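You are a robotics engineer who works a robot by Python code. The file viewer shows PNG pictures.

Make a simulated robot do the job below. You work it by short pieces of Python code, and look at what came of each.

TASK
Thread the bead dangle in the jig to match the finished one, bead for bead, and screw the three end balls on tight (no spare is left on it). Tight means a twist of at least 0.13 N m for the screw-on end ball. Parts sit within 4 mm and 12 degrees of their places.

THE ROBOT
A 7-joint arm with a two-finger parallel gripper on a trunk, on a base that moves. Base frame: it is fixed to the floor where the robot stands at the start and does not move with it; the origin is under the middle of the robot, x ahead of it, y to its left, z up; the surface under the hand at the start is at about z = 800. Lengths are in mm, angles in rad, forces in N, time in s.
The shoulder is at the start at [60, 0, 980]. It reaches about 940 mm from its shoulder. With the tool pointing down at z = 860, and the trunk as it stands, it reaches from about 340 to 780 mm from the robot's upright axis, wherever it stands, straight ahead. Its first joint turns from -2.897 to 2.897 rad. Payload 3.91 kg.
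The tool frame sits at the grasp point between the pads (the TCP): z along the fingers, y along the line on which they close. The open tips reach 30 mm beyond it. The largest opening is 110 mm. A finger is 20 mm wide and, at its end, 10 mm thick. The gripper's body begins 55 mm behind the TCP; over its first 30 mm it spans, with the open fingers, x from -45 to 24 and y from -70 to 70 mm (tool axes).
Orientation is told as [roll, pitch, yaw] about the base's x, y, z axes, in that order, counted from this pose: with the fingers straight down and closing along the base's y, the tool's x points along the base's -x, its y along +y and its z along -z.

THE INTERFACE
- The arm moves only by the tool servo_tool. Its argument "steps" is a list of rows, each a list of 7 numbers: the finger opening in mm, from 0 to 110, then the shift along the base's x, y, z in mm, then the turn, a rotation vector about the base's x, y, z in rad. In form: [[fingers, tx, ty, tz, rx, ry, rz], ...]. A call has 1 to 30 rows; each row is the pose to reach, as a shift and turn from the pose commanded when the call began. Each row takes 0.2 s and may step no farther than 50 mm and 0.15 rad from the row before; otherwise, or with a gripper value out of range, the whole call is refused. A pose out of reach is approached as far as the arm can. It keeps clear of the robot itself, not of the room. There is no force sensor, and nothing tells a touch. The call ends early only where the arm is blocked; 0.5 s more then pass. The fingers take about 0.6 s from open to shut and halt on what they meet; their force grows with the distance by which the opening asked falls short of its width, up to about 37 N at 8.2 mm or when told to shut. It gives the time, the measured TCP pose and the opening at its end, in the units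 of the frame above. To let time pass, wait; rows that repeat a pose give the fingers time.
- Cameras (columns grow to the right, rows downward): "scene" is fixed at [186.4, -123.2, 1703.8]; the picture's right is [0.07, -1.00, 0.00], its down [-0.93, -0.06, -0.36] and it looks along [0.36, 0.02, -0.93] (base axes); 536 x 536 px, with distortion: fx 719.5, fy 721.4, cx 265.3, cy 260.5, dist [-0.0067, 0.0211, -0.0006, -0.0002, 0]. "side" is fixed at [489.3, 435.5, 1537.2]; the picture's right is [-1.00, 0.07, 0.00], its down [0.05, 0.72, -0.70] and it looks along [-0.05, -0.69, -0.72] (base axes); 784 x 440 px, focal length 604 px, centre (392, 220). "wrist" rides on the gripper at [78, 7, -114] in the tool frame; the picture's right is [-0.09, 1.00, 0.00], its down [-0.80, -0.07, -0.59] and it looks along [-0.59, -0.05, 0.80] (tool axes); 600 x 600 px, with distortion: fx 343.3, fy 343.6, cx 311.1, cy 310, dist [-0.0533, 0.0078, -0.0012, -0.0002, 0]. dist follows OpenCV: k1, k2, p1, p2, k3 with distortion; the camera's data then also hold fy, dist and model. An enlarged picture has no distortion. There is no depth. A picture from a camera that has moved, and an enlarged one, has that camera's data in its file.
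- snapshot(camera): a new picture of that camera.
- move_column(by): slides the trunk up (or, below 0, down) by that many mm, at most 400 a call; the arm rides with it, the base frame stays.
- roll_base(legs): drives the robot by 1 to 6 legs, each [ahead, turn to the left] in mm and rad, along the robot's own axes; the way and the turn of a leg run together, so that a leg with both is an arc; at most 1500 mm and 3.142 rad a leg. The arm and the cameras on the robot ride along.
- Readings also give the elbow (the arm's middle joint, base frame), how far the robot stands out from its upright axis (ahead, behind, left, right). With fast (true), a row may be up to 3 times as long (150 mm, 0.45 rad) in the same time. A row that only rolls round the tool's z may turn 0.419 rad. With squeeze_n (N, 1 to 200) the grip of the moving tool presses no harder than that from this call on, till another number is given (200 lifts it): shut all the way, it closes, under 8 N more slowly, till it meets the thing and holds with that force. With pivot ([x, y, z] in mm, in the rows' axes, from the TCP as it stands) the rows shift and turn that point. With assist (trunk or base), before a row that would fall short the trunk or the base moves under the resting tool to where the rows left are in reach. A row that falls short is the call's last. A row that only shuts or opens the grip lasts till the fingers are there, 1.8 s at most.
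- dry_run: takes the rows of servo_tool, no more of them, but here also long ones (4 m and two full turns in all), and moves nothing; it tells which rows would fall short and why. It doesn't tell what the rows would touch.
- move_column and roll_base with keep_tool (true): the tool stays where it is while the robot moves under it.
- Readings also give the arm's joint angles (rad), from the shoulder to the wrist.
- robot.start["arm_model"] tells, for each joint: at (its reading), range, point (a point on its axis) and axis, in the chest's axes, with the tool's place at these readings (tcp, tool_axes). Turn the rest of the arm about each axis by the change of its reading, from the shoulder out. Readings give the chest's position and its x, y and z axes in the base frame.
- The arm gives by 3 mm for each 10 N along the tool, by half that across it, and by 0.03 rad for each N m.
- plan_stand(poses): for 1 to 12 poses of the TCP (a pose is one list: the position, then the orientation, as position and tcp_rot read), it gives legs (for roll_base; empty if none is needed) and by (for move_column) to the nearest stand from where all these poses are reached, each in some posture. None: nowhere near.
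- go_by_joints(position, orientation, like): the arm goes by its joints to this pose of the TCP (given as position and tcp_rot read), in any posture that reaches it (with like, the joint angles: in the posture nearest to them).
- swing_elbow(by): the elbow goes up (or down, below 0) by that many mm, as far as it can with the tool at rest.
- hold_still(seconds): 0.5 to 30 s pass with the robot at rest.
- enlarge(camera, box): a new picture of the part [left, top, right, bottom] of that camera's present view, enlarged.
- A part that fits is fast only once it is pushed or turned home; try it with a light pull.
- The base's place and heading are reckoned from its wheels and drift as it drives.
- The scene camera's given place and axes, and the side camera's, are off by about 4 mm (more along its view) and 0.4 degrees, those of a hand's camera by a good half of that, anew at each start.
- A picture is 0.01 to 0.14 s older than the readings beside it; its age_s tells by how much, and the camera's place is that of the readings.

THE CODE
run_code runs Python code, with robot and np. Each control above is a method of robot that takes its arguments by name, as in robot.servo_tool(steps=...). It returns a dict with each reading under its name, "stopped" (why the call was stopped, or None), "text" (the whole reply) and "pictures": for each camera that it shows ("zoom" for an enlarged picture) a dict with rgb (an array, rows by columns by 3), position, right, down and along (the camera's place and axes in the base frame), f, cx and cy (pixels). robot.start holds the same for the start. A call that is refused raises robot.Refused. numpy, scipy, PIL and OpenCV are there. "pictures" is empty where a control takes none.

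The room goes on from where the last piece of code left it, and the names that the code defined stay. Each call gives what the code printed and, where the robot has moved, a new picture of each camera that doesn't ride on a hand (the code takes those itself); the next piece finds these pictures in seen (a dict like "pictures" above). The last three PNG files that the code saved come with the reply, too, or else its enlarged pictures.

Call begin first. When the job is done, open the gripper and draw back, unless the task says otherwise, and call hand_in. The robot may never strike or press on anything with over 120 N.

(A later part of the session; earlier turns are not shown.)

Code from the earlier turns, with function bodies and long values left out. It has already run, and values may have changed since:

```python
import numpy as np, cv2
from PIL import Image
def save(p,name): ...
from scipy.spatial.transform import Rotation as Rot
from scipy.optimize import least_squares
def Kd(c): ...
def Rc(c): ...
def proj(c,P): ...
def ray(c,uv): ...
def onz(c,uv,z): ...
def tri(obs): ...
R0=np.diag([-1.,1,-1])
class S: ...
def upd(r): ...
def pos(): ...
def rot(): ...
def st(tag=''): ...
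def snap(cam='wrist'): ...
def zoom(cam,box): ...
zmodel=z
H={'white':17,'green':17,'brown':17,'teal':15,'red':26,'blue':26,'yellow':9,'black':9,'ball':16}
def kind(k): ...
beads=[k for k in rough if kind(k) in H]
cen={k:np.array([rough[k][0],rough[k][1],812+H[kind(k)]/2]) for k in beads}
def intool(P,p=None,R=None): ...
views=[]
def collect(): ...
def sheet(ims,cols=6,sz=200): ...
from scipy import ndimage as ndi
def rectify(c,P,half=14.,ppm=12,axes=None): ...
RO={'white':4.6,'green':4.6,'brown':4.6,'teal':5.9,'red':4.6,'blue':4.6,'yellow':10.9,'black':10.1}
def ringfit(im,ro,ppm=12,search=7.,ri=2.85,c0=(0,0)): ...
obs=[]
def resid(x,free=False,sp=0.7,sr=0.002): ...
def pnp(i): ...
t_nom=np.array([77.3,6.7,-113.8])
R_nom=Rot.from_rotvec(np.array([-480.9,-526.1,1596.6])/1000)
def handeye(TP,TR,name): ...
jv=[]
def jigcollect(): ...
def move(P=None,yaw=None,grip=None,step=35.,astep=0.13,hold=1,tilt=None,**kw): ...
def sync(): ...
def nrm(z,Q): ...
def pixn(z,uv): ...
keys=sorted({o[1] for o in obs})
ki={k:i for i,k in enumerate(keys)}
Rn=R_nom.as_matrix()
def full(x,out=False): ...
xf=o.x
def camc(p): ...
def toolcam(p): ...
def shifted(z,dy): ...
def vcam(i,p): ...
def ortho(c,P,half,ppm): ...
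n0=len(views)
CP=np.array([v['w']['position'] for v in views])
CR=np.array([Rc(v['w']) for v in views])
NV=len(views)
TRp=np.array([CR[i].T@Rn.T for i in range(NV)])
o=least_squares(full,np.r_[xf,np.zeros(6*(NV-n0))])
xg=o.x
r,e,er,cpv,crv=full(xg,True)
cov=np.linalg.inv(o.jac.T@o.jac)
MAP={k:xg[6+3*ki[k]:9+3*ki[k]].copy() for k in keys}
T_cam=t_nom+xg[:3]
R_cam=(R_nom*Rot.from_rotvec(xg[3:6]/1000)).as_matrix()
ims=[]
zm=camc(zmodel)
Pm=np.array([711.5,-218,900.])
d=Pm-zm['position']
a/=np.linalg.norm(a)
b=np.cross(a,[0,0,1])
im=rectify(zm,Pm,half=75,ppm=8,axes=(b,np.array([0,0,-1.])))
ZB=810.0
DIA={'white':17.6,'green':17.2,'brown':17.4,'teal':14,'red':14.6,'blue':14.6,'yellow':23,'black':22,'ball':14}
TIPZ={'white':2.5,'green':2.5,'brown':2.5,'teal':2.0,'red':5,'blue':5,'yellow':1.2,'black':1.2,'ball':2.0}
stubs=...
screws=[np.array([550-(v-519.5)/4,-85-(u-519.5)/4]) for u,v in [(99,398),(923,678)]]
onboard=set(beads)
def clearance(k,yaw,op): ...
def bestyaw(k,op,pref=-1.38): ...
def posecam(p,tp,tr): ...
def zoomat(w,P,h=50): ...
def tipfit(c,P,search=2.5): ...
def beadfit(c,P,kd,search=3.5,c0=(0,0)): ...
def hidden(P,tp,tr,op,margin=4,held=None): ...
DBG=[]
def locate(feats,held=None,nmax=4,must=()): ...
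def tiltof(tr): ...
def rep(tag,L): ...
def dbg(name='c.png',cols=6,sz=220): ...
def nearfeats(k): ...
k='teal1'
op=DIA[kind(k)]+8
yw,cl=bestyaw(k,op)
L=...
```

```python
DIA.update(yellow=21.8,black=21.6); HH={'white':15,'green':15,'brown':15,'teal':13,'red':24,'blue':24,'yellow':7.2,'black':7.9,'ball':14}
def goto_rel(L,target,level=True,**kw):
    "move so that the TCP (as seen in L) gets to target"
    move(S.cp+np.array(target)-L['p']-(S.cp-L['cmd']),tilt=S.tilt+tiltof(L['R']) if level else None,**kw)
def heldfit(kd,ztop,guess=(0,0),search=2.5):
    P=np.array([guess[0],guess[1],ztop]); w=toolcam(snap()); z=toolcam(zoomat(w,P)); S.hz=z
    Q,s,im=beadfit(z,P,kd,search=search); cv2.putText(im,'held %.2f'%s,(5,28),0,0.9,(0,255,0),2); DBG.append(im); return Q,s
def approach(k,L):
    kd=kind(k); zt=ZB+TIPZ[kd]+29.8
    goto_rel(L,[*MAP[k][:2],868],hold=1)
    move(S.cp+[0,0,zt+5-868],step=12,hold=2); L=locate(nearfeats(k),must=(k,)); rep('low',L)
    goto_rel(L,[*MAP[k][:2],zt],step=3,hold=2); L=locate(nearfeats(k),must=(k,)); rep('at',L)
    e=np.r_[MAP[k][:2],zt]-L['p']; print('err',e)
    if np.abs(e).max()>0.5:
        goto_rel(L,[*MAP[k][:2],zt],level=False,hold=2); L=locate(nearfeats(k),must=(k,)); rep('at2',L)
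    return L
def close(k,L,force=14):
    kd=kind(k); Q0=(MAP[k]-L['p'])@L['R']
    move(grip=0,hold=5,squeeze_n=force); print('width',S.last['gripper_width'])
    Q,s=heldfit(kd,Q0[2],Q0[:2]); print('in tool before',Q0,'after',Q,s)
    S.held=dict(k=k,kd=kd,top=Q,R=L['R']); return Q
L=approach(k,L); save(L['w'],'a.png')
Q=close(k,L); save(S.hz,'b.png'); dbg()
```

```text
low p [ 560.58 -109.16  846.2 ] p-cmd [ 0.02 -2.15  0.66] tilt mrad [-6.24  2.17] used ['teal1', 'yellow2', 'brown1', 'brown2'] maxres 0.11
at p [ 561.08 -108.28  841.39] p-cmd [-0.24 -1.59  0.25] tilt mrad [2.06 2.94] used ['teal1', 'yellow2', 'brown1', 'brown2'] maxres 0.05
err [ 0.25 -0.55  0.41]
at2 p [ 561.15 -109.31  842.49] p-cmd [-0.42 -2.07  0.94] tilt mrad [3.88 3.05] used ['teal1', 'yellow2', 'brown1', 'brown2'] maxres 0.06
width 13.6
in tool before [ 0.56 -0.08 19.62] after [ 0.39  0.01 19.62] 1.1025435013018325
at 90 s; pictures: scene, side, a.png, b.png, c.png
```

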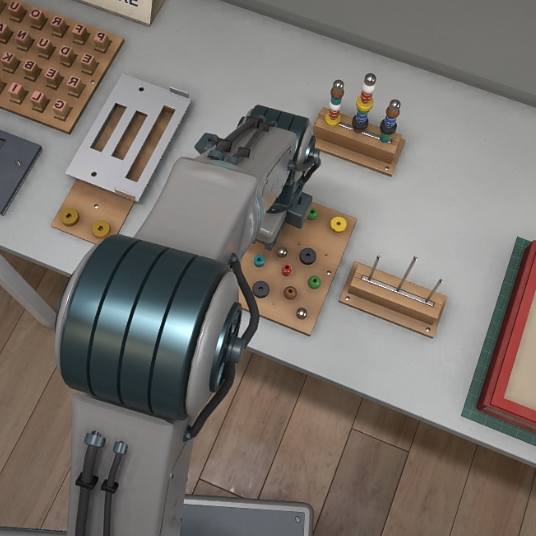

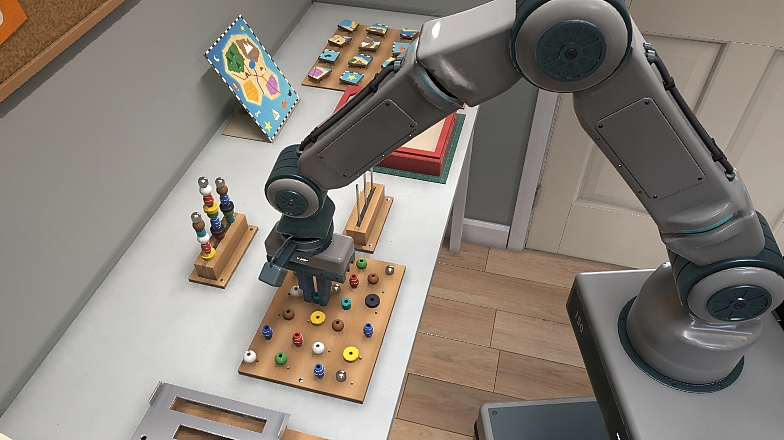

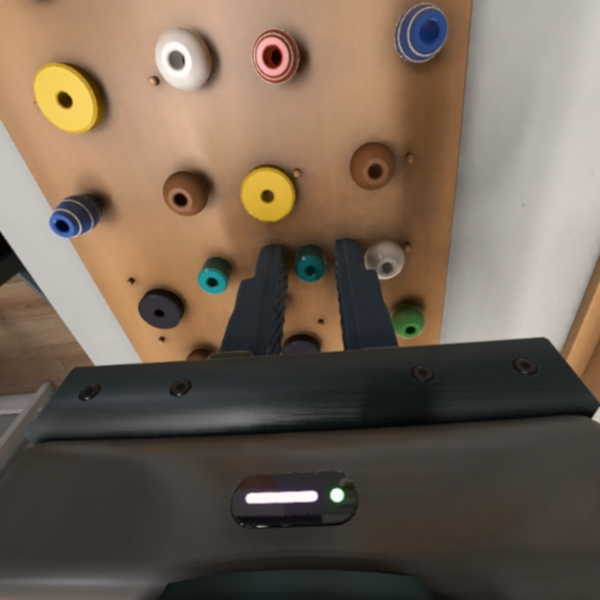

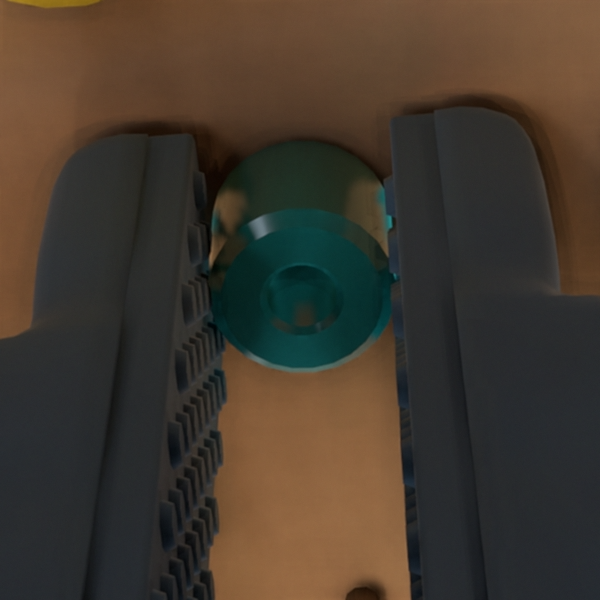

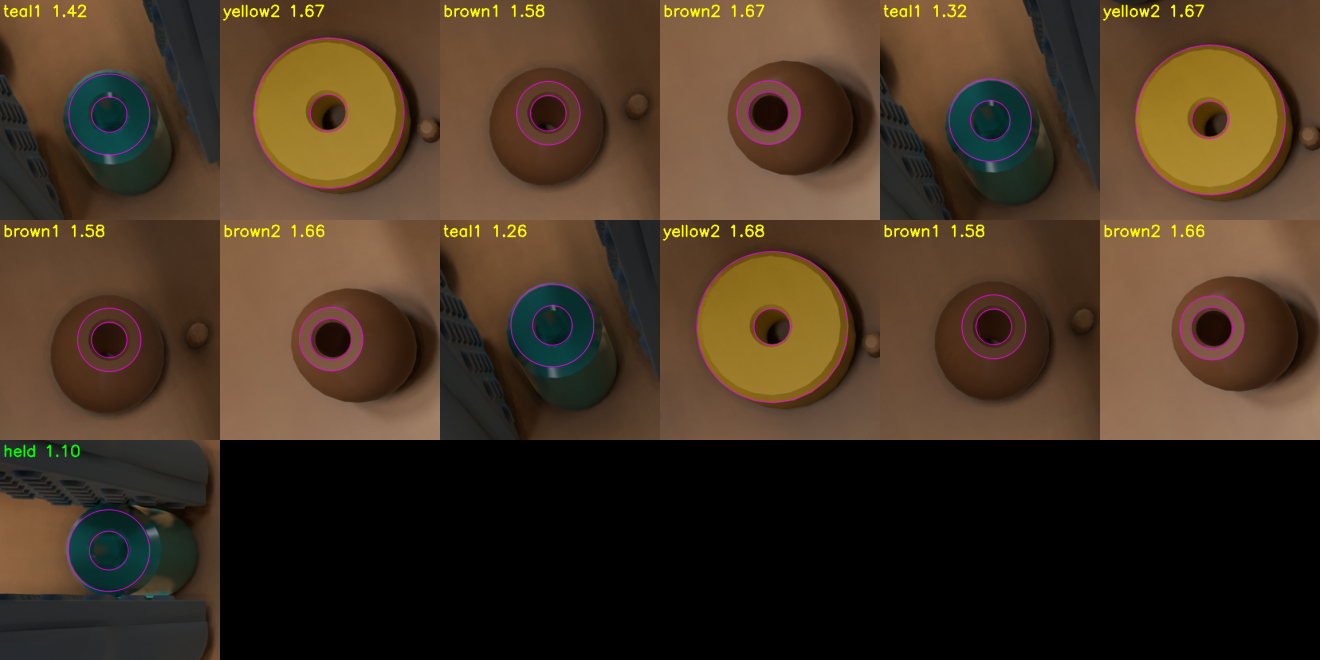

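```python
def goto_rel(L,target,level=True,**kw):
    t=tiltof(L['R'])
    move(S.cp+np.array(target)-L['p']-(S.cp-L['cmd']),tilt=S.tilt+0.5*t if level and np.abs(t).max()>0.003 else None,**kw)
def lift():
    h=S.held; move(S.cp+[0,0,9],step=3,hold=0); move(S.cp+[0,0,30],step=15,hold=1); onboard.discard(h['k'])
    Q,s=heldfit(h['kd'],h['top'][2],h['top'][:2]); print('lifted',Q,s,'w',S.last['gripper_width']); h['top0']=h['top']; h['top']=Q
def heldgeom():
    h=S.held; return (h['top'],DIA[h['kd']]/2,HH[h['kd']])
def bottom_tool():
    h=S.held; return h['top']+h['R'].T@[0,0,-HH[h['kd']]]
TY=-1.38
def tcp_for(rod,gap,tr):
    return MAP[rod]+[0,0,gap]-tr@bottom_tool()
def carry(rod,gap=28):
    move([S.cp[0],S.cp[1],1020],hold=0)
    tr=Rot.from_euler('z',TY).as_matrix()@R0; P=tcp_for(rod,gap,tr)
    move([P[0],P[1],1020],yaw=TY,hold=0); move(P,step=20,hold=2)
def tipfeats(rod): return [rod]+[t for t in ('tM','tL','tR') if t!=rod and t not in capped]
capped=set()
lift(); carry('tR'); st()
L=locate(tipfeats('tR')+nearfeats('yellow1'),held=heldgeom(),nmax=5); rep('hover',L); print(L['res'])
print('bottom - tip',L['p']+L['R']@bottom_tool()-MAP['tR'])
Q,s=heldfit('teal',S.held['top'][2],S.held['top'][:2]); print(Q)
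save(L['w'],'a.png'); save(zoom('wrist',[240,170,380,310]),'b.png'); dbg()
```

```text
lifted [ 0.27 -0.12 19.62] 1.2682645582418797 w 13.6
 t 96.0 pos [469.9, -311.4, 980.6] rot [0.002, -0.004, -1.375] w 13.6 stop None cmd [ 470.37 -308.82  981.88] j [0.606, 0.408, -0.058, 1.642, 0.023, 1.087, 0.707]
hover p [ 469.68 -311.18  981.11] p-cmd [-0.68 -2.36 -0.77] tilt mrad [5.95 4.02] used ['tR', 'tM', 'tL'] maxres 0.11
[-0.08  0.02  0.11 -0.01 -0.05 -0.01]
bottom - tip [-0.55 -2.55 27.23]
[ 0.63 -0.1  19.62]
at 96 s; pictures: scene, side, a.png, b.png, c.png
```

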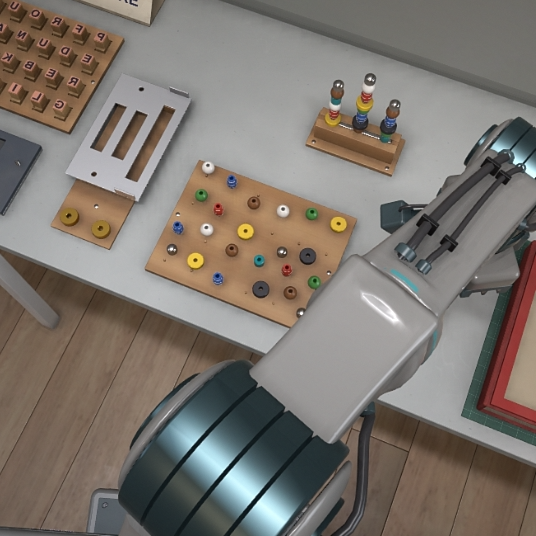

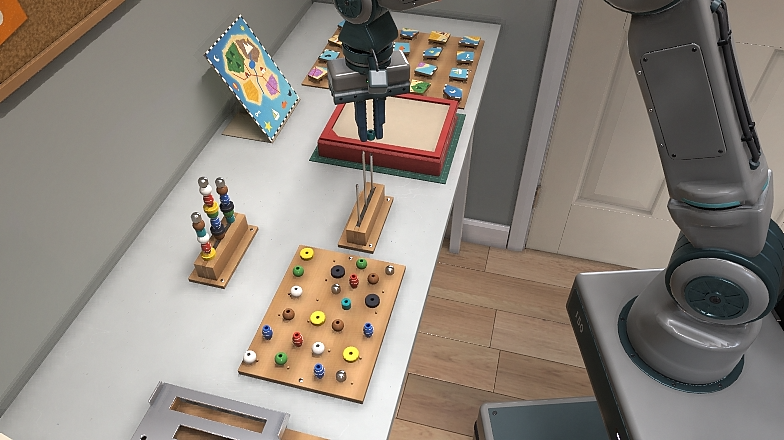

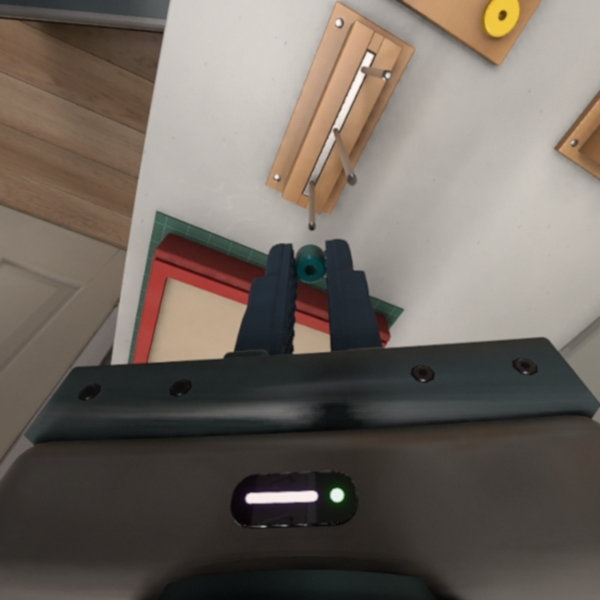

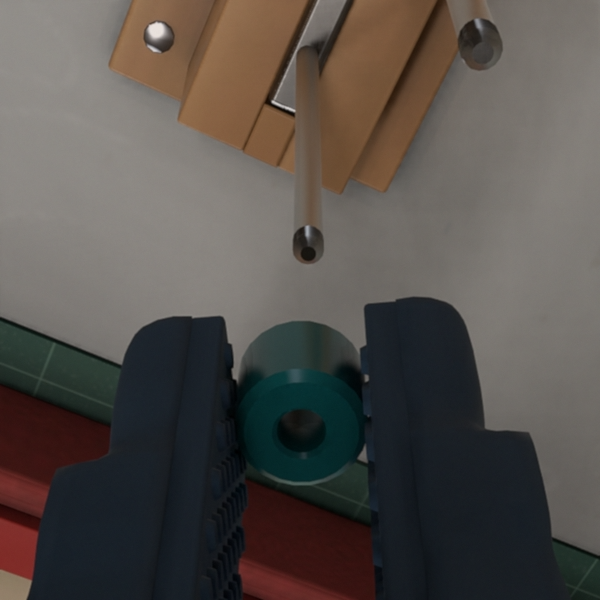

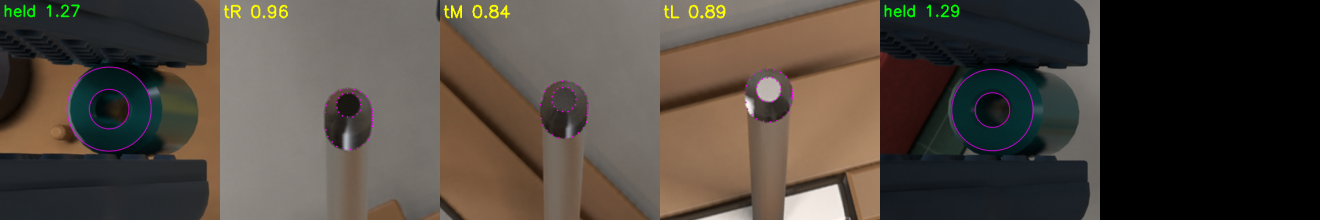

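```python
S.held['top']=np.array([0.58,-0.05,19.62])
def errof(L,rod): return L['p']+L['R']@bottom_tool()-MAP[rod]
rod='tR'
goto_rel(L,tcp_for(rod,18,L['R']),step=6,hold=2); L=locate(tipfeats(rod),held=heldgeom()); rep('g18',L); print(errof(L,rod))
goto_rel(L,tcp_for(rod,2.5,L['R']),step=6,hold=2,level=False); L=locate(tipfeats(rod),held=heldgeom()); rep('g2',L); print(errof(L,rod))
save(zoom('wrist',[240,170,380,310]),'a.png')
sd=snap('side'); save(zoomat.__globals__['zoom']('side',[335,110,415,200]),'b.png'); dbg()
```

```text
g18 p [ 470.45 -308.15  972.11] p-cmd [-0.46 -1.56 -0.54] tilt mrad [5.34 2.98] used ['tM', 'tL'] maxres 0.04
[ 0.19  0.82 18.23]
g2 p [ 469.88 -309.36  957.38] p-cmd [-0.84 -1.95  0.46] tilt mrad [5.48 3.24] used ['tM', 'tL'] maxres 0.03
[-0.37 -0.39  3.5 ]
at 98 s; pictures: scene, side, a.png, b.png, c.png
```

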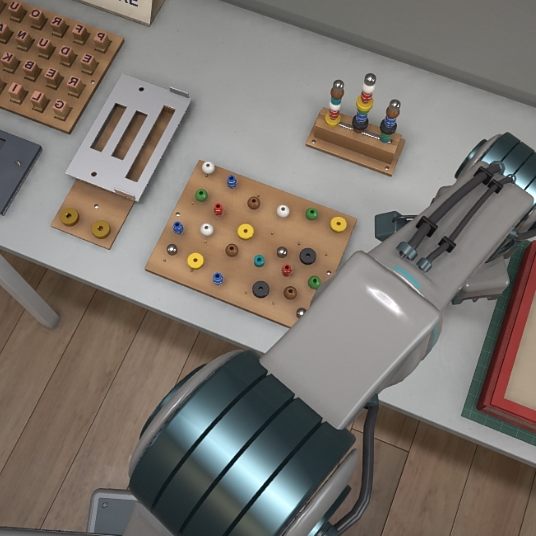

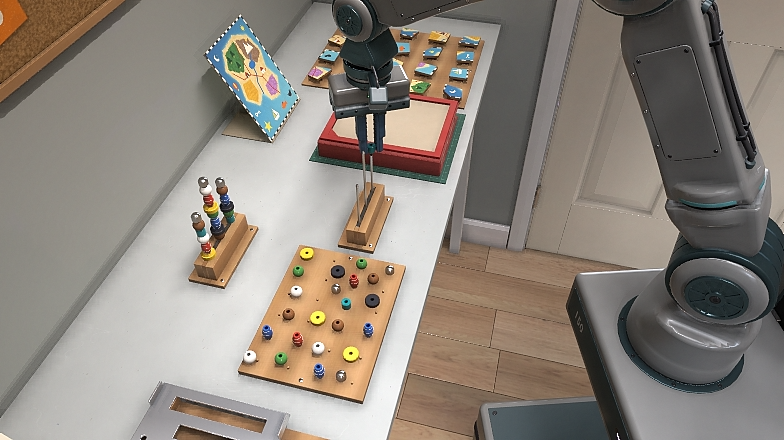

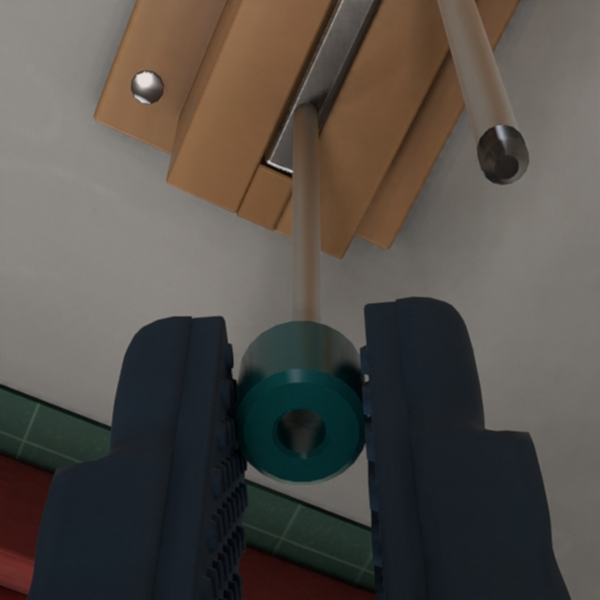

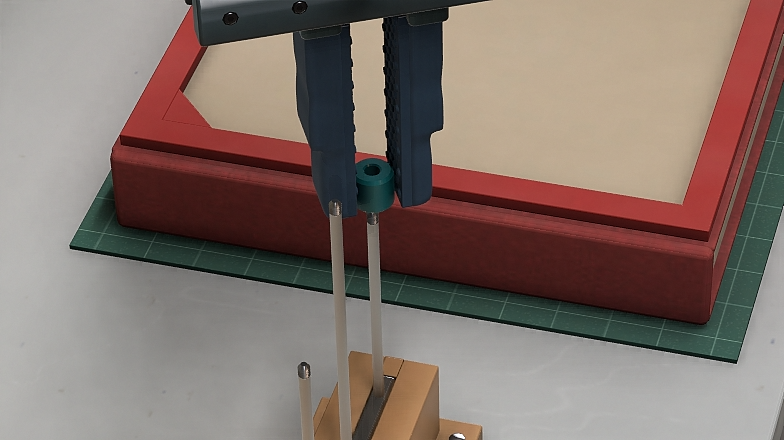

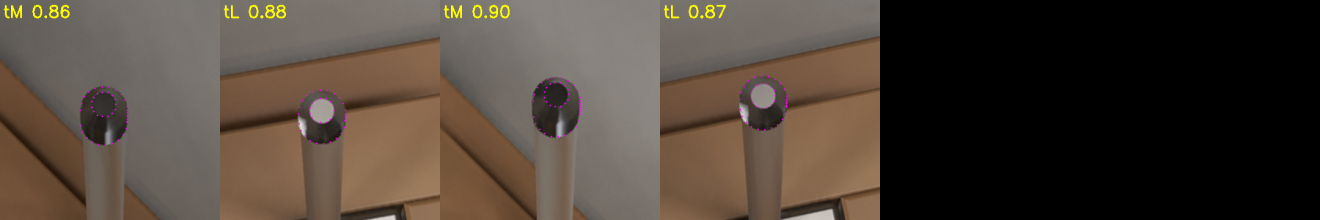

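```python
e=errof(L,rod)
move(S.cp+[-0.7*e[0],-0.7*e[1],-1.5],hold=0)
move(S.cp+[0,0,-6],step=1.2,hold=2)
Q,s=heldfit('teal',S.held['top'][2],S.held['top'][:2]); print(Q,s)
L=locate(tipfeats(rod),held=heldgeom()); rep('in',L); print(errof(L,rod))
if np.abs(Q-S.held['top']).max()<0.6:
    move(S.cp+[0,0,-14],step=3,hold=2)
    Q,s=heldfit('teal',S.held['top'][2],S.held['top'][:2]); print(Q,s)
    L=locate(tipfeats(rod),held=heldgeom()); rep('in',L); print(errof(L,rod))
save(zoom('wrist',[240,200,380,340]),'a.png'); save(zoom('side',[335,110,415,200]),'b.png'); dbg()
```

```text
[ 0.49  0.21 19.62] 0.8500425512120808
in p [ 470.87 -309.22  949.34] p-cmd [-0.11 -2.08 -0.07] tilt mrad [6.06 2.65] used ['tM', 'tL'] maxres 0.08
[ 0.59 -0.27 -4.53]
[ 0.64 -0.67 19.62] 0.9603859501509957
in p [ 470.64 -309.39  936.15] p-cmd [-0.34 -2.25  0.74] tilt mrad [5.06 3.92] used ['tR', 'tM', 'tL'] maxres 0.11
[  0.41  -0.41 -17.72]
at 102 s; pictures: scene, side, a.png, b.png, c.png
```

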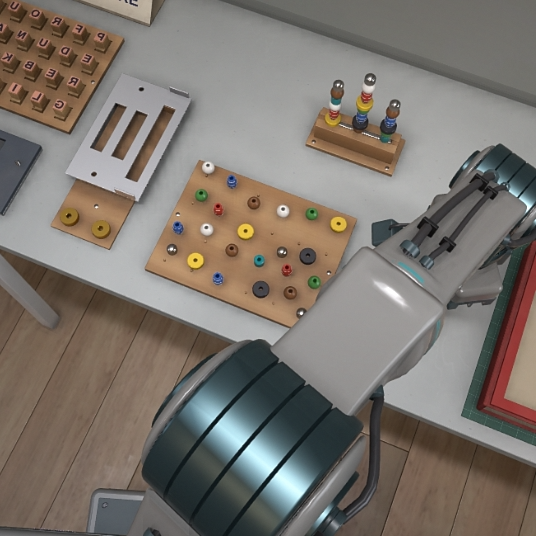

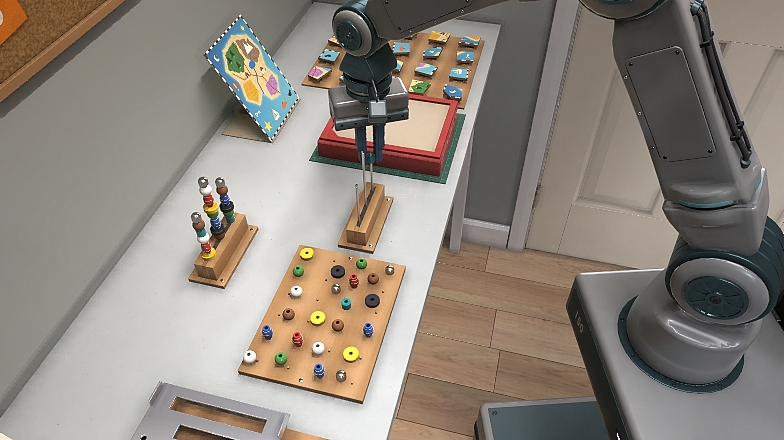

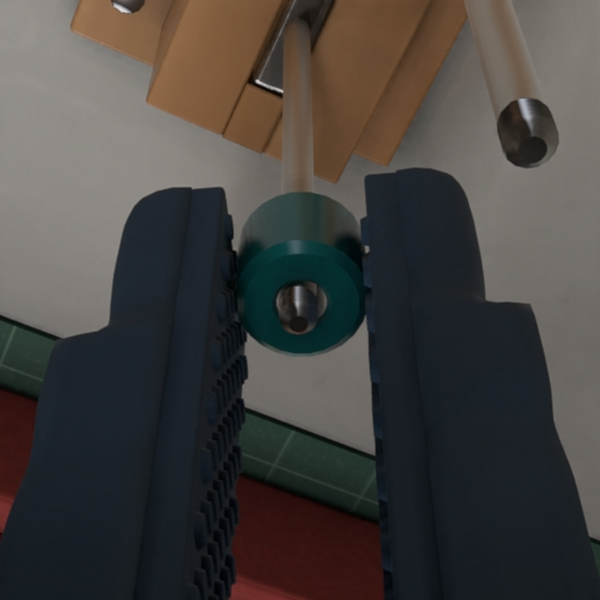

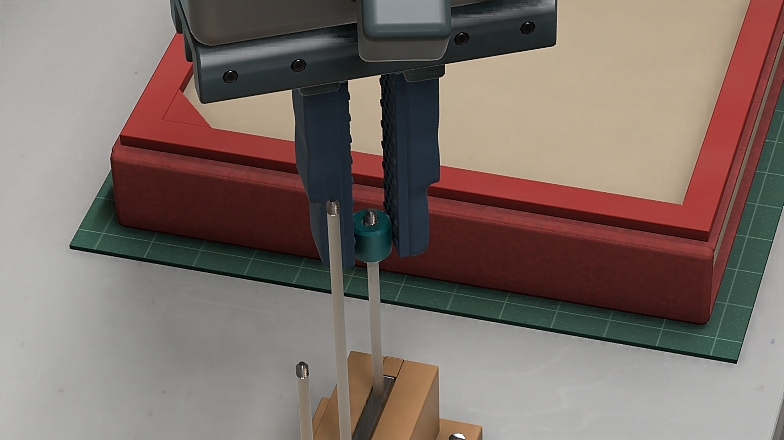

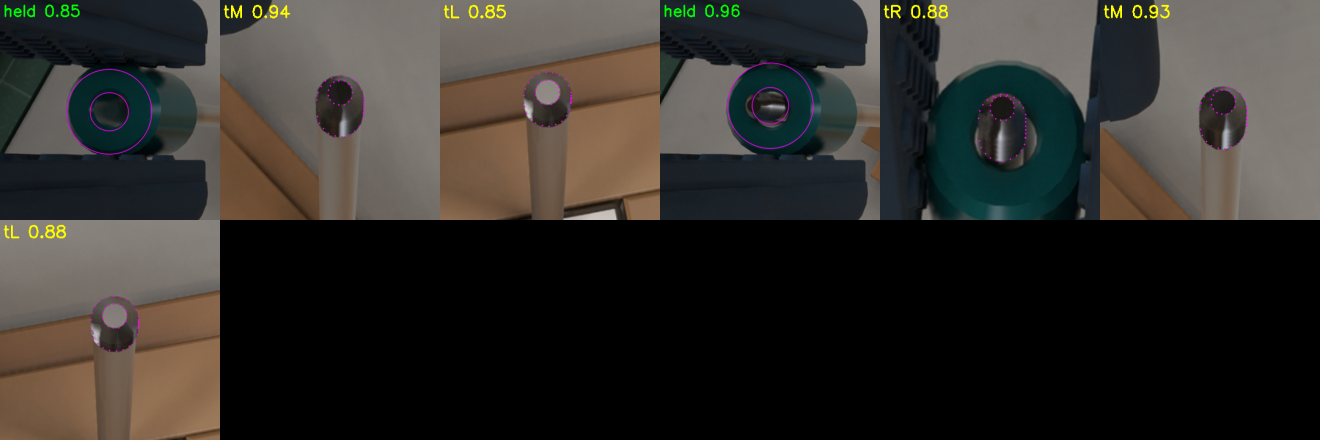

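```python
ZBAR=841.3
stack={'tL':[],'tM':[],'tR':[]}
def stacktop(rod): return ZBAR+sum(HH[k] for k in stack[rod])
def finish(rod,L):
    h=S.held; zb=(L['p']+L['R']@bottom_tool())[2]+S.cp[2]-L['cmd'][2]
    below=29.8-bottom_tool()[2]            # how far the tips stand below the bead's underside (<0: above)
    zt=max(stacktop(rod)+2.0+max(below,0),MAP['tM'][2]+9-85+below)
    if zb>zt: move(S.cp+[0,0,zt-zb],step=5,hold=1)
    print('release at',min(zt,zb),'stack top',stacktop(rod))
    move(grip=DIA[h['kd']]+7,hold=4)
    stack[rod].append(h['kd']); S.held=None
    move([S.cp[0],S.cp[1],1020],step=20,hold=1)
finish(rod,L); st()
L=locate(['tM','tL','tR']); rep('after',L); print(L['dx'])
save(zoom('wrist',[230,60,430,260]),'a.png'); save(zoom('side',[320,140,420,255]),'b.png'); DBG.clear()
```

```text
release at 876.744046216877 stack top 841.3
 t 106.2 pos [469.7, -309.4, 1019.4] rot [-0.008, -0.005, -1.375] w 21.4 stop None cmd [ 470.98 -307.14 1020.  ] j [0.581, 0.377, -0.079, 1.573, 0.023, 1.194, 0.712]
after p [ 470.91 -308.76 1020.49] p-cmd [-0.07 -1.62  0.49] tilt mrad [ 6.99 -4.72] used ['tM', 'tL', 'tR'] maxres 0.07
[-0.66 -0.32 -0.73  0.2   0.99 -0.58]
at 106 s; pictures: scene, side, a.png, b.png
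```

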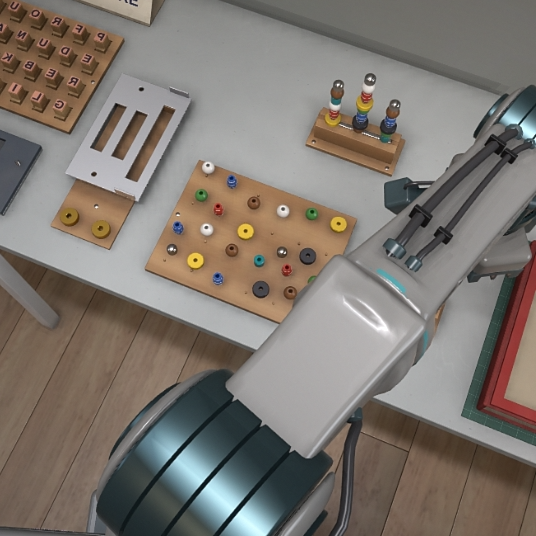

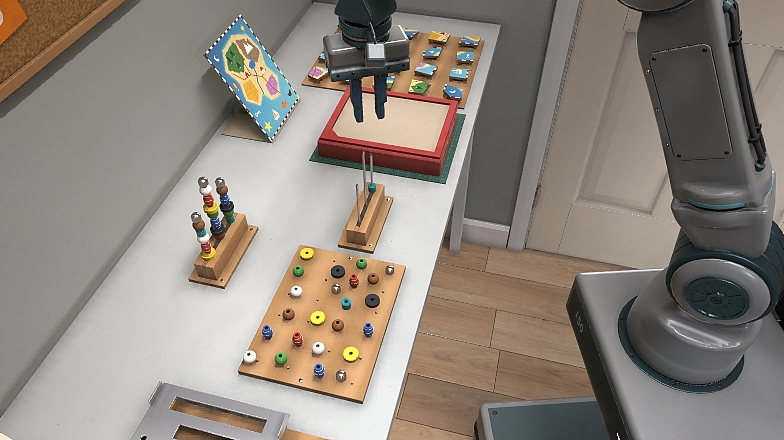

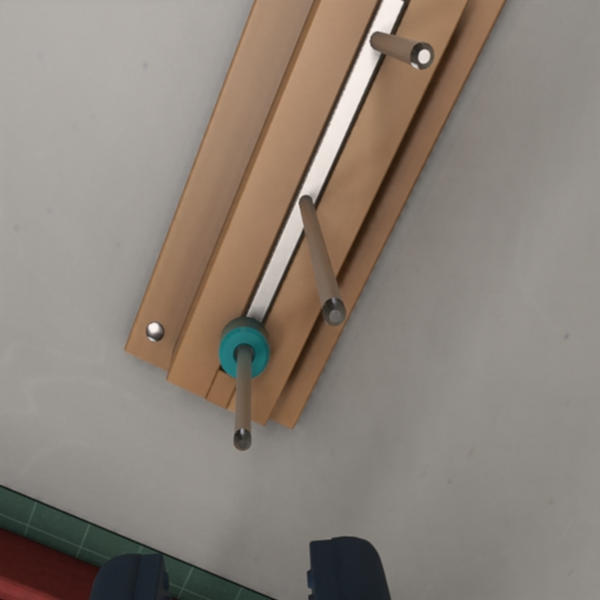

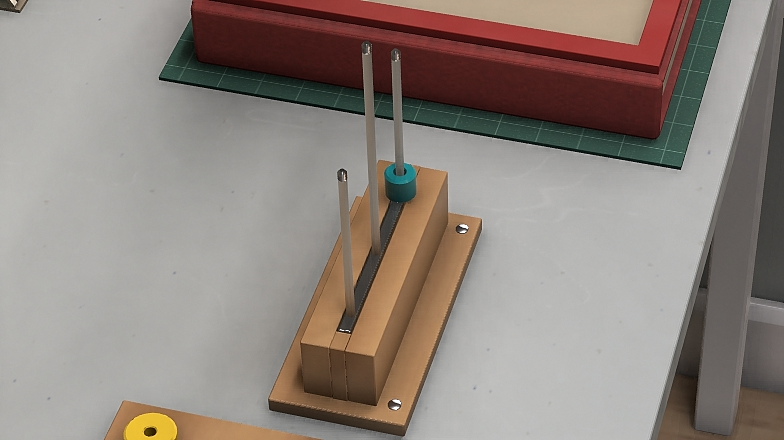

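```python
S.cp=S.cp+[-0.1,-1.9,0.3]
RY={'tR':-1.38,'tM':-1.38,'tL':0.72}
SHOT=[]
def pick(k,rod,force=14):
    kd=kind(k); op=DIA[kd]+8; yw,cl=bestyaw(k,op,pref=RY[rod]); print('==',k,'yaw %.2f clear %.1f'%(yw,cl)); assert cl>1.5
    assert S.cp[2]>1000
    move([*MAP[k][:2],S.cp[2]],yaw=yw,grip=op,hold=0)
    move([*MAP[k][:2],870],step=30,hold=2); L=locate(nearfeats(k)); 
    assert len(L['used'])>=2 and np.abs(L['res']).max()<0.5,(L['used'],L['res'])
    zt=ZB+TIPZ[kd]+29.8
    goto_rel(L,[*MAP[k][:2],868],hold=0)
    move(S.cp+[0,0,zt+4-868],step=10,hold=2); L=locate(nearfeats(k),must=(k,))
    goto_rel(L,[*MAP[k][:2],zt],step=2.5,hold=2,level=False); L=locate(nearfeats(k),must=(k,))
    e=np.r_[MAP[k][:2],zt]-L['p']
    if np.abs(e).max()>0.6:
        move(S.cp+0.7*e,hold=2); L=locate(nearfeats(k),must=(k,))
    rep('at',L); assert np.abs(L['res']).max()<0.6
    Q0=(MAP[k]-L['p'])@L['R']; Q=close(k,L,force); SHOT.append(S.hz['rgb'])
    assert abs(S.last['gripper_width']-DIA[kd]+0.5)<1.3
    assert abs(Q[0]-Q0[0])<1.0 and abs(Q[1])<0.7
    lift(); h=S.held
    assert np.abs(h['top']-Q).max()<0.7
    h['top']=np.array([np.median([Q0[0],Q[0],h['top'][0]]),np.median([0,Q[1],h['top'][1]]),Q0[2]])
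def align(rod):
    move([S.cp[0],S.cp[1],1020],hold=0)
    tr=Rot.from_euler('z',RY[rod]).as_matrix()@R0; P=tcp_for(rod,30,tr)
    move([P[0],P[1],1020],yaw=RY[rod],hold=0); move(P,step=20,hold=2)
    h=S.held; Q,s=heldfit(h['kd'],h['top'][2],h['top'][:2]); SHOT.append(S.hz['rgb']); print('held',Q-h['top'],s); assert np.abs(Q-h['top']).max()<0.8
    L=locate(tipfeats(rod),held=heldgeom(),must=(rod,)); rep('g30',L); assert rod in L['used'] and np.abs(L['res']).max()<0.4
    goto_rel(L,tcp_for(rod,2.5,L['R']),step=7,hold=2); L=locate(tipfeats(rod)[1:],held=heldgeom()); e=errof(L,rod); print('g2',e,L['used'])
    assert L['used']
    for _ in range(2):
        if np.linalg.norm(e[:2])<0.7: break
        move(S.cp+[-0.8*e[0],-0.8*e[1],0],hold=2); L=locate(tipfeats(rod)[1:],held=heldgeom()); e=errof(L,rod); print('g2',e,L['used'])
    assert np.linalg.norm(e[:2])<1.0
    return L
def insert(rod,L):
    h=S.held; e=errof(L,rod)
    move(S.cp+[-0.6*e[0],-0.6*e[1],-min(1.0,e[2]-1)],hold=0)
    dz=(L['p']+L['R']@bottom_tool()-MAP[rod])[2]+S.cp[2]-L['cmd'][2]
    move(S.cp+[0,0,-dz-3.5],step=1.2,hold=2)
    Q,s=heldfit(h['kd'],h['top'][2],h['top'][:2]); SHOT.append(S.hz['rgb'])
    L2=locate(tipfeats(rod)[1:],held=heldgeom()); e=errof(L2,rod); print('in',Q-h['top'],round(s,2),e)
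    assert np.abs(Q-h['top']).max()<0.9 and e[2]<-2.2
    zb=e[2]+MAP[rod][2]; below=29.8-bottom_tool()[2]
    d=min(HH[h['kd']]+2,zb-(stacktop(rod)+2.0+max(below,0)))
    if d>0.3: move(S.cp+[0,0,-d],step=3,hold=2)
    w=toolcam(snap()); SHOT.append(zoomat(w,h['top'])['rgb'])
    return L2
def shots(name='a.png',cols=4,sz=320):
    Image.fromarray(sheet([np.clip((s/255.)**0.7*255,0,255).astype(np.uint8) for s in SHOT],cols=cols,sz=sz)).save(name); SHOT.clear()
def jigshot(name='b.png'): save(zoom('side',[320,140,420,255]),name)
try:
    pick('green3','tR'); L=align('tR'); L=insert('tR',L)
finally:
    shots(); jigshot(); dbg(cols=8,sz=170)
```

```text
== green3 yaw -1.30 clear 3.9
at p [ 493.58 -168.15  842.33] p-cmd [ 0.48 -0.31  0.6 ] tilt mrad [2.1  0.08] used ['green3', 'brown3', 'red2', 'black2'] maxres 0.24
width 16.1
in tool before [-0.11  0.16 17.43] after [-0.54 -0.45 17.43] 1.0346623322888093
lifted [-0.4  -0.18 17.43] 1.3452390067404725 w 16.1
held [-0.05 -0.    0.  ] 1.472177888159581
g30 p [ 470.95 -307.71  982.77] p-cmd [ 0.72  0.46 -0.92] tilt mrad [-0.09 -1.22] used ['tR', 'tM', 'tL'] maxres 0.08
g2 [-0.89  0.12  4.27] ['tM', 'tL']
g2 [-0.71 -0.08  3.82] ['tM', 'tL']
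g2 [ 0.65 -0.41  3.77] ['tM', 'tL']
in [-0.33 -0.06  0.  ] 1.11 [ 0.72  0.25 -3.74]
at 130 s; pictures: scene, side, a.png, b.png, c.png
```

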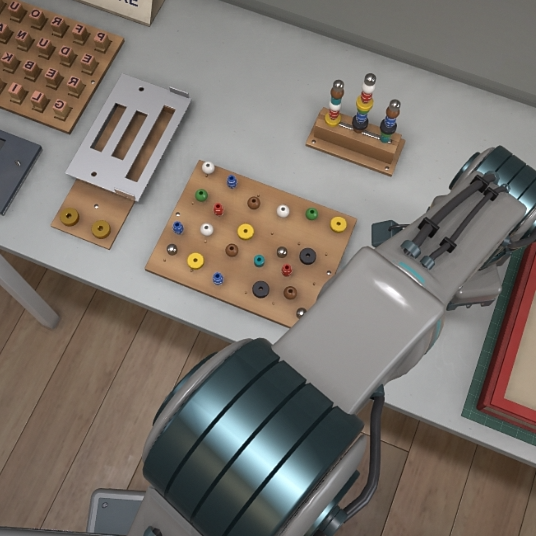

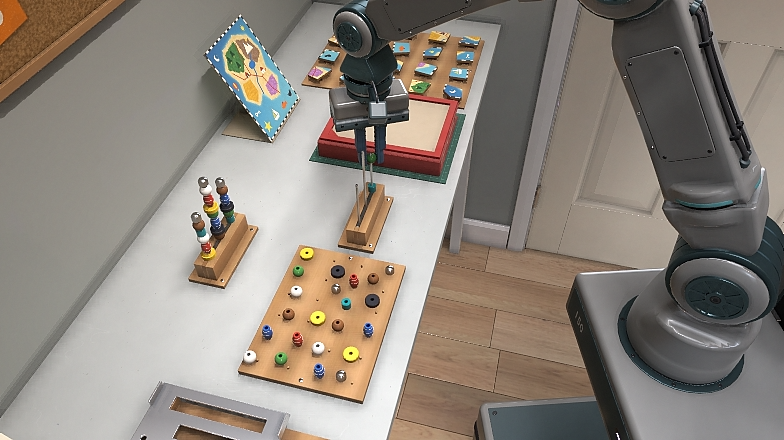

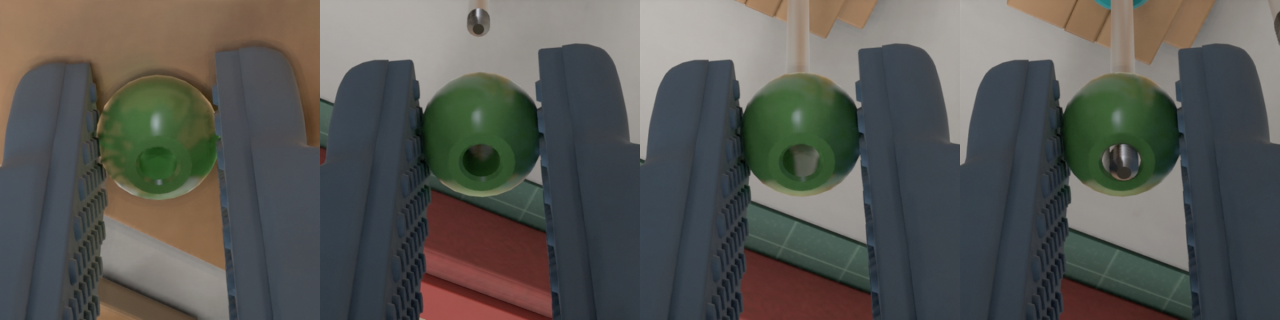

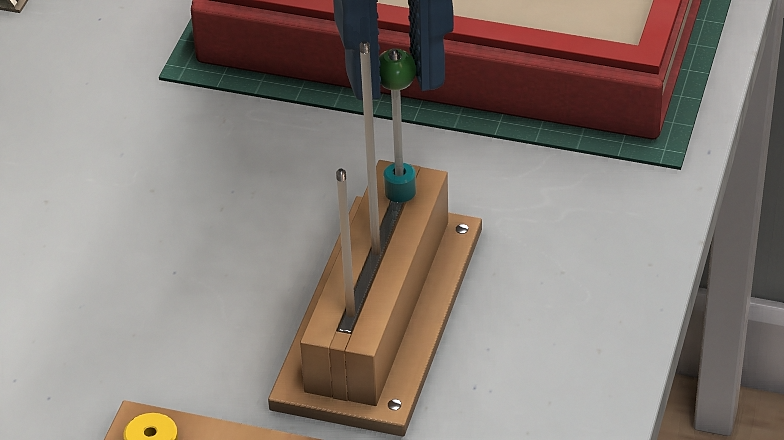

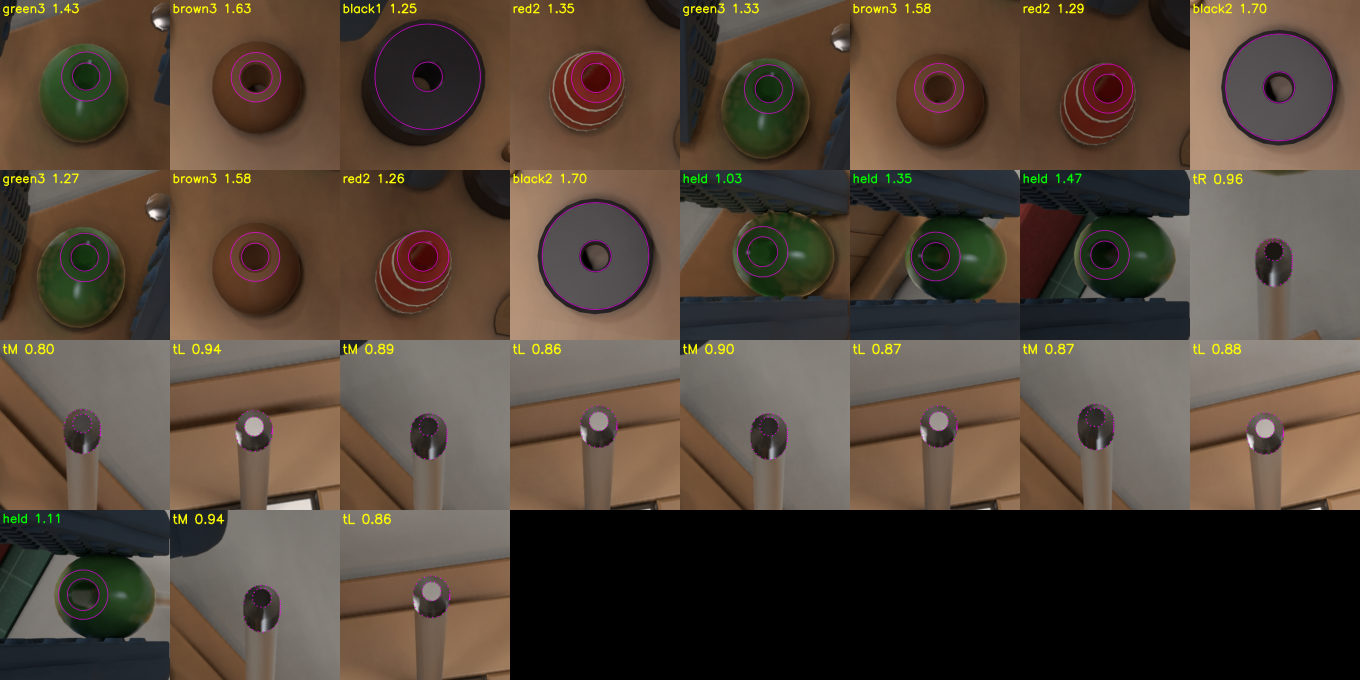

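```python
try:
    finish('tR',L)
    pick('black2','tR'); L=align('tR'); L=insert('tR',L)
finally:
    shots(); jigshot(); dbg(cols=8,sz=170)
```

```text
release at 876.9369925705366 stack top 854.3
== black2 yaw -1.55 clear 5.0
at p [480.29 -99.07 841.22] p-cmd [ 0.3  -0.32 -0.05] tilt mrad [-4.33 -0.73] used ['black2', 'blue3', 'brown2', 'yellow2'] maxres 0.07
width 20.0
in tool before [-0.22  0.22 23.5 ] after [ 0.27 -0.13 23.5 ] 1.363645725186067
lifted [ 0.28 -0.11 23.5 ] 1.1342824565405538 w 20.0
held [-1.16 -0.17  0.  ] 0.9193249982472772
Traceback (most recent call last):
  File "code29", line 4, in <module>
    pick('black2','tR'); L=align('tR'); L=insert('tR',L)
                           ~~~~~^^^^^^
  File "code28", line 29, in align
    h=S.held; Q,s=heldfit(h['kd'],h['top'][2],h['top'][:2]); SHOT.append(S.hz['rgb']); print('held',Q-h['top'],s); assert np.abs(Q-h['top']).max()<0.8
                                                                                                                          ^^^^^^^^^^^^^^^^^^^^^^^^^^^^
AssertionError
at 149 s; pictures: scene, side, a.png, b.png, c.png
```

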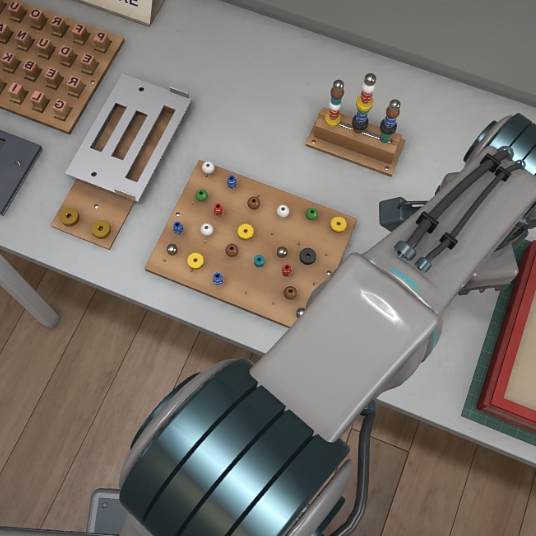

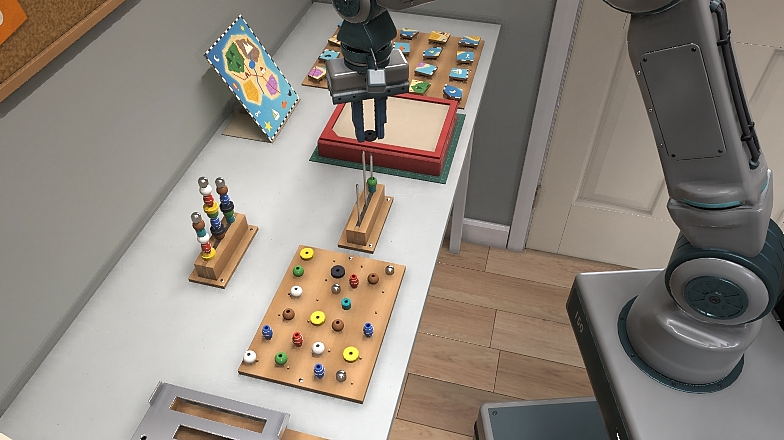

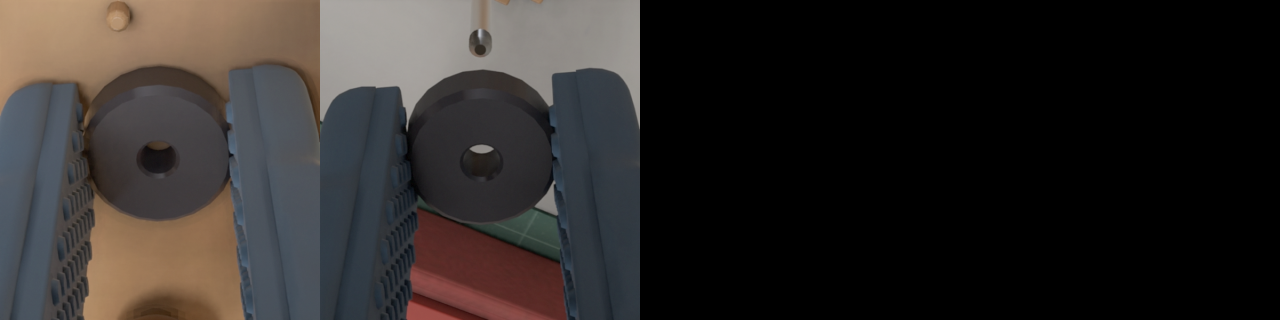

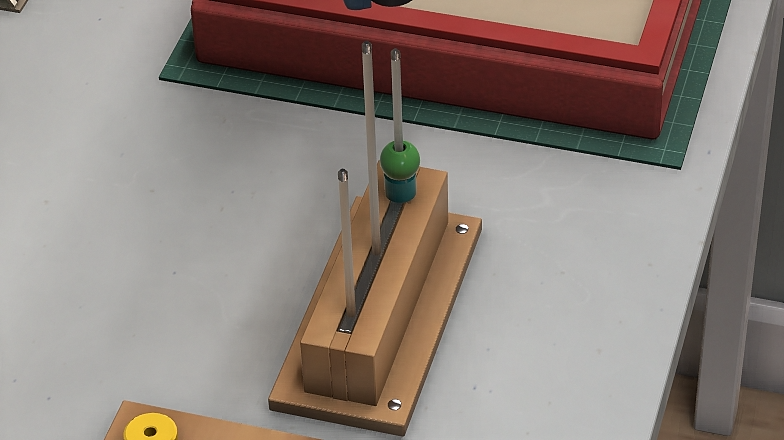

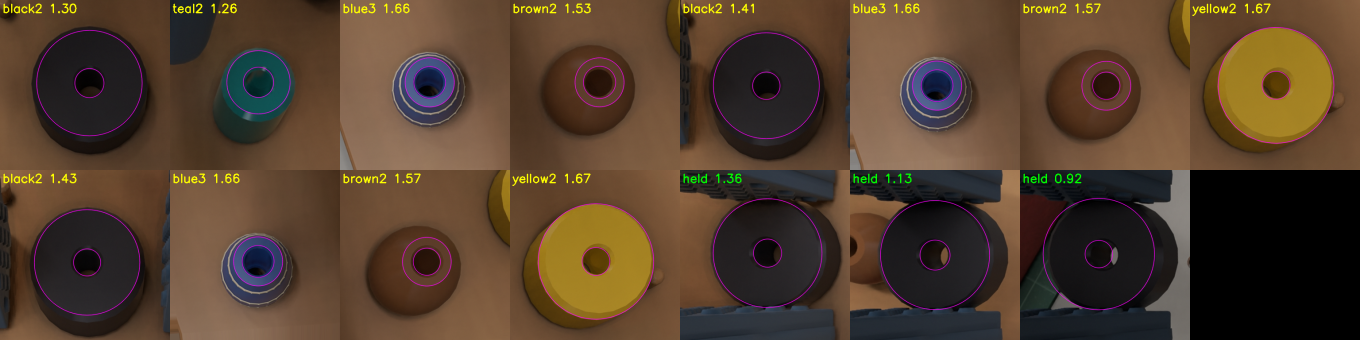

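```python
DIA.update(black=21.3,green=17.0,white=17.3,brown=17.2,teal=13.9)
def outline(kd,t,phi):
    "edge points (x,y,nx,ny) in the plane of the top face; t = tan of view angle, phi = direction to the camera"
    R_=DIA[kd]/2; Hh=HH[kd]; pts=[]
    def arc(r,dz,a0,a1,n,sx=1.):
        for th in np.linspace(a0,a1,n):
            nx,ny=np.cos(th)/sx,np.sin(th); q=np.hypot(nx,ny); sc=1-dz/140
            pts.append((sc*(dz*t+sx*r*np.cos(th)),sc*r*np.sin(th),nx/q,ny/q))
    arc(2.95,0,0,2*np.pi,30)
    if kd in('yellow','black','teal'):
        ri={'yellow':10.15,'black':9.95,'teal':5.9}[kd]
        arc(ri,0,0,2*np.pi,40); arc(R_,R_-ri,0,2*np.pi,40); arc(R_,Hh-(R_-ri),-1.1,1.1,24)
    elif kd in('red','blue'):
        arc(4.57,0,0,2*np.pi,40)
    else:
        arc(4.57,0,0,2*np.pi,40); arc(R_,Hh/2,0,2*np.pi,50,sx=np.hypot(1,t))
    p=np.array(pts); c,s=np.cos(phi),np.sin(phi); M=np.array([[c,s],[-s,c]])
    return np.c_[p[:,:2]@M,p[:,2:]@M]
def edgefit(im,pts,ppm,search,k=0.03):
    m=(im.shape[0]-1)/2
    Lg=cv2.GaussianBlur(np.log(im.astype(np.float32)+12),(0,0),1.4); gx=cv2.Sobel(Lg,cv2.CV_32F,1,0)/8; gy=cv2.Sobel(Lg,cv2.CV_32F,0,1)/8
    def sc(cx,cy):
        x=m+(cx[:,None]+pts[:,0])*ppm; y=m+(cy[:,None]+pts[:,1])*ppm
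        g=sum((ndi.map_coordinates(gx[...,i],[y,x],order=1)*pts[:,2]+ndi.map_coordinates(gy[...,i],[y,x],order=1)*pts[:,3])**2 for i in range(3))
        return np.tanh(np.sqrt(g)/k).mean(1)
    g=np.arange(-search,search+.01,0.06); X,Y=np.meshgrid(g,g); s=sc(X.ravel(),Y.ravel()); i=s.argmax(); x,y=X.ravel()[i],Y.ravel()[i]
    for p in pts: cv2.circle(im,(int(round(m+(x+p[0])*ppm)),int(round(m+(y+p[1])*ppm))),1,(255,0,255),-1)
    return x,y,s[i]
def heldfit(kd,ztop,guess=(0,0),search=2.2,z=None):
    P=np.array([guess[0],guess[1],ztop])
    if z is None: z=toolcam(zoom('wrist',[260,212,360,312])); S.hz=z
    d=T_cam-P; pts=outline(kd,np.hypot(d[0],d[1])/-d[2],np.arctan2(d[1],d[0])); pts=pts[abs(pts[:,1])<DIA[kd]/2-1.3]
    im=rectify(z,P,half=17); x,y,s=edgefit(im,pts,12,search)
    cv2.putText(im,'held %.2f'%s,(5,28),0,0.9,(0,255,0),2); DBG.append(im); return P+[x,y,0],s
h=S.held; print(h['top']); print(heldfit('black',h['top'][2],h['top'][:2],z=S.hz)); print(heldfit('black',h['top'][2],h['top'][:2]))
dbg(cols=2,sz=408)
```

```text
[ 0.27 -0.11 23.5 ]
(array([-0.19, -0.15, 23.5 ]), np.float64(0.848909774813811))
(array([-0.13, -0.15, 23.5 ]), np.float64(0.8450178665817649))
at 149 s; pictures: c.png
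```

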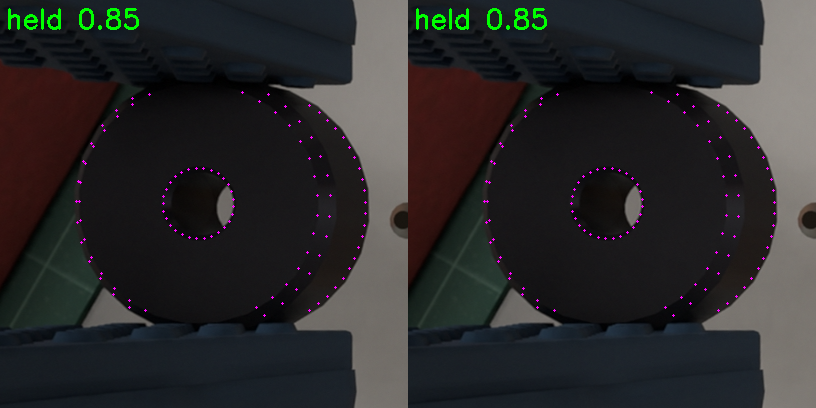

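```python
S.held['top']=np.array([-0.15,-0.12,23.5])
try:
    L=align('tR'); L=insert('tR',L); finish('tR',L)
    pick('blue3','tR'); L=align('tR'); L=insert('tR',L)
finally:
    shots(); jigshot(); dbg(cols=8,sz=170)
```

```text
held [ 0.02 -0.04  0.  ] 0.8372260911500257
g30 p [ 471.27 -307.67  982.89] p-cmd [1.06 0.69 0.23] tilt mrad [-2.39 -3.19] used ['tR', 'tM', 'tL'] maxres 0.16
g2 [-0.48 -1.03  3.38] ['tM', 'tL']
g2 [-0.34 -0.25  3.11] ['tM', 'tL']
in [-0.04 -0.04  0.  ] 0.86 [-0.1   0.23 -3.78]
release at 877.9639639683018 stack top 869.3
== blue3 yaw -1.40 clear 8.6
at p [488.12 -43.57 844.82] p-cmd [ 0.45 -0.29  0.51] tilt mrad [2.97 1.34] used ['blue3', 'yellow3', 'white3', 'blue2'] maxres 0.04
width 13.7
in tool before [ 0.49  0.53 11.02] after [ 0.69 -0.17 11.02] 0.9653937307866911
lifted [ 0.71 -0.15 11.02] 0.9590649584096558 w 13.7
held [0.02 0.02 0.  ] 0.9238430311053107
g30 p [ 471.41 -310.28  986.2 ] p-cmd [ 0.96 -1.   -0.07] tilt mrad [-1.69  0.52] used ['tR', 'tM', 'tL'] maxres 0.05
g2 [0.03 0.33 3.1 ] ['tM', 'tL']
in [0.02 0.02 0.  ] 0.93 [-0.05  0.66 -3.32]
at 184 s; pictures: scene, side, a.png, b.png, c.png
```

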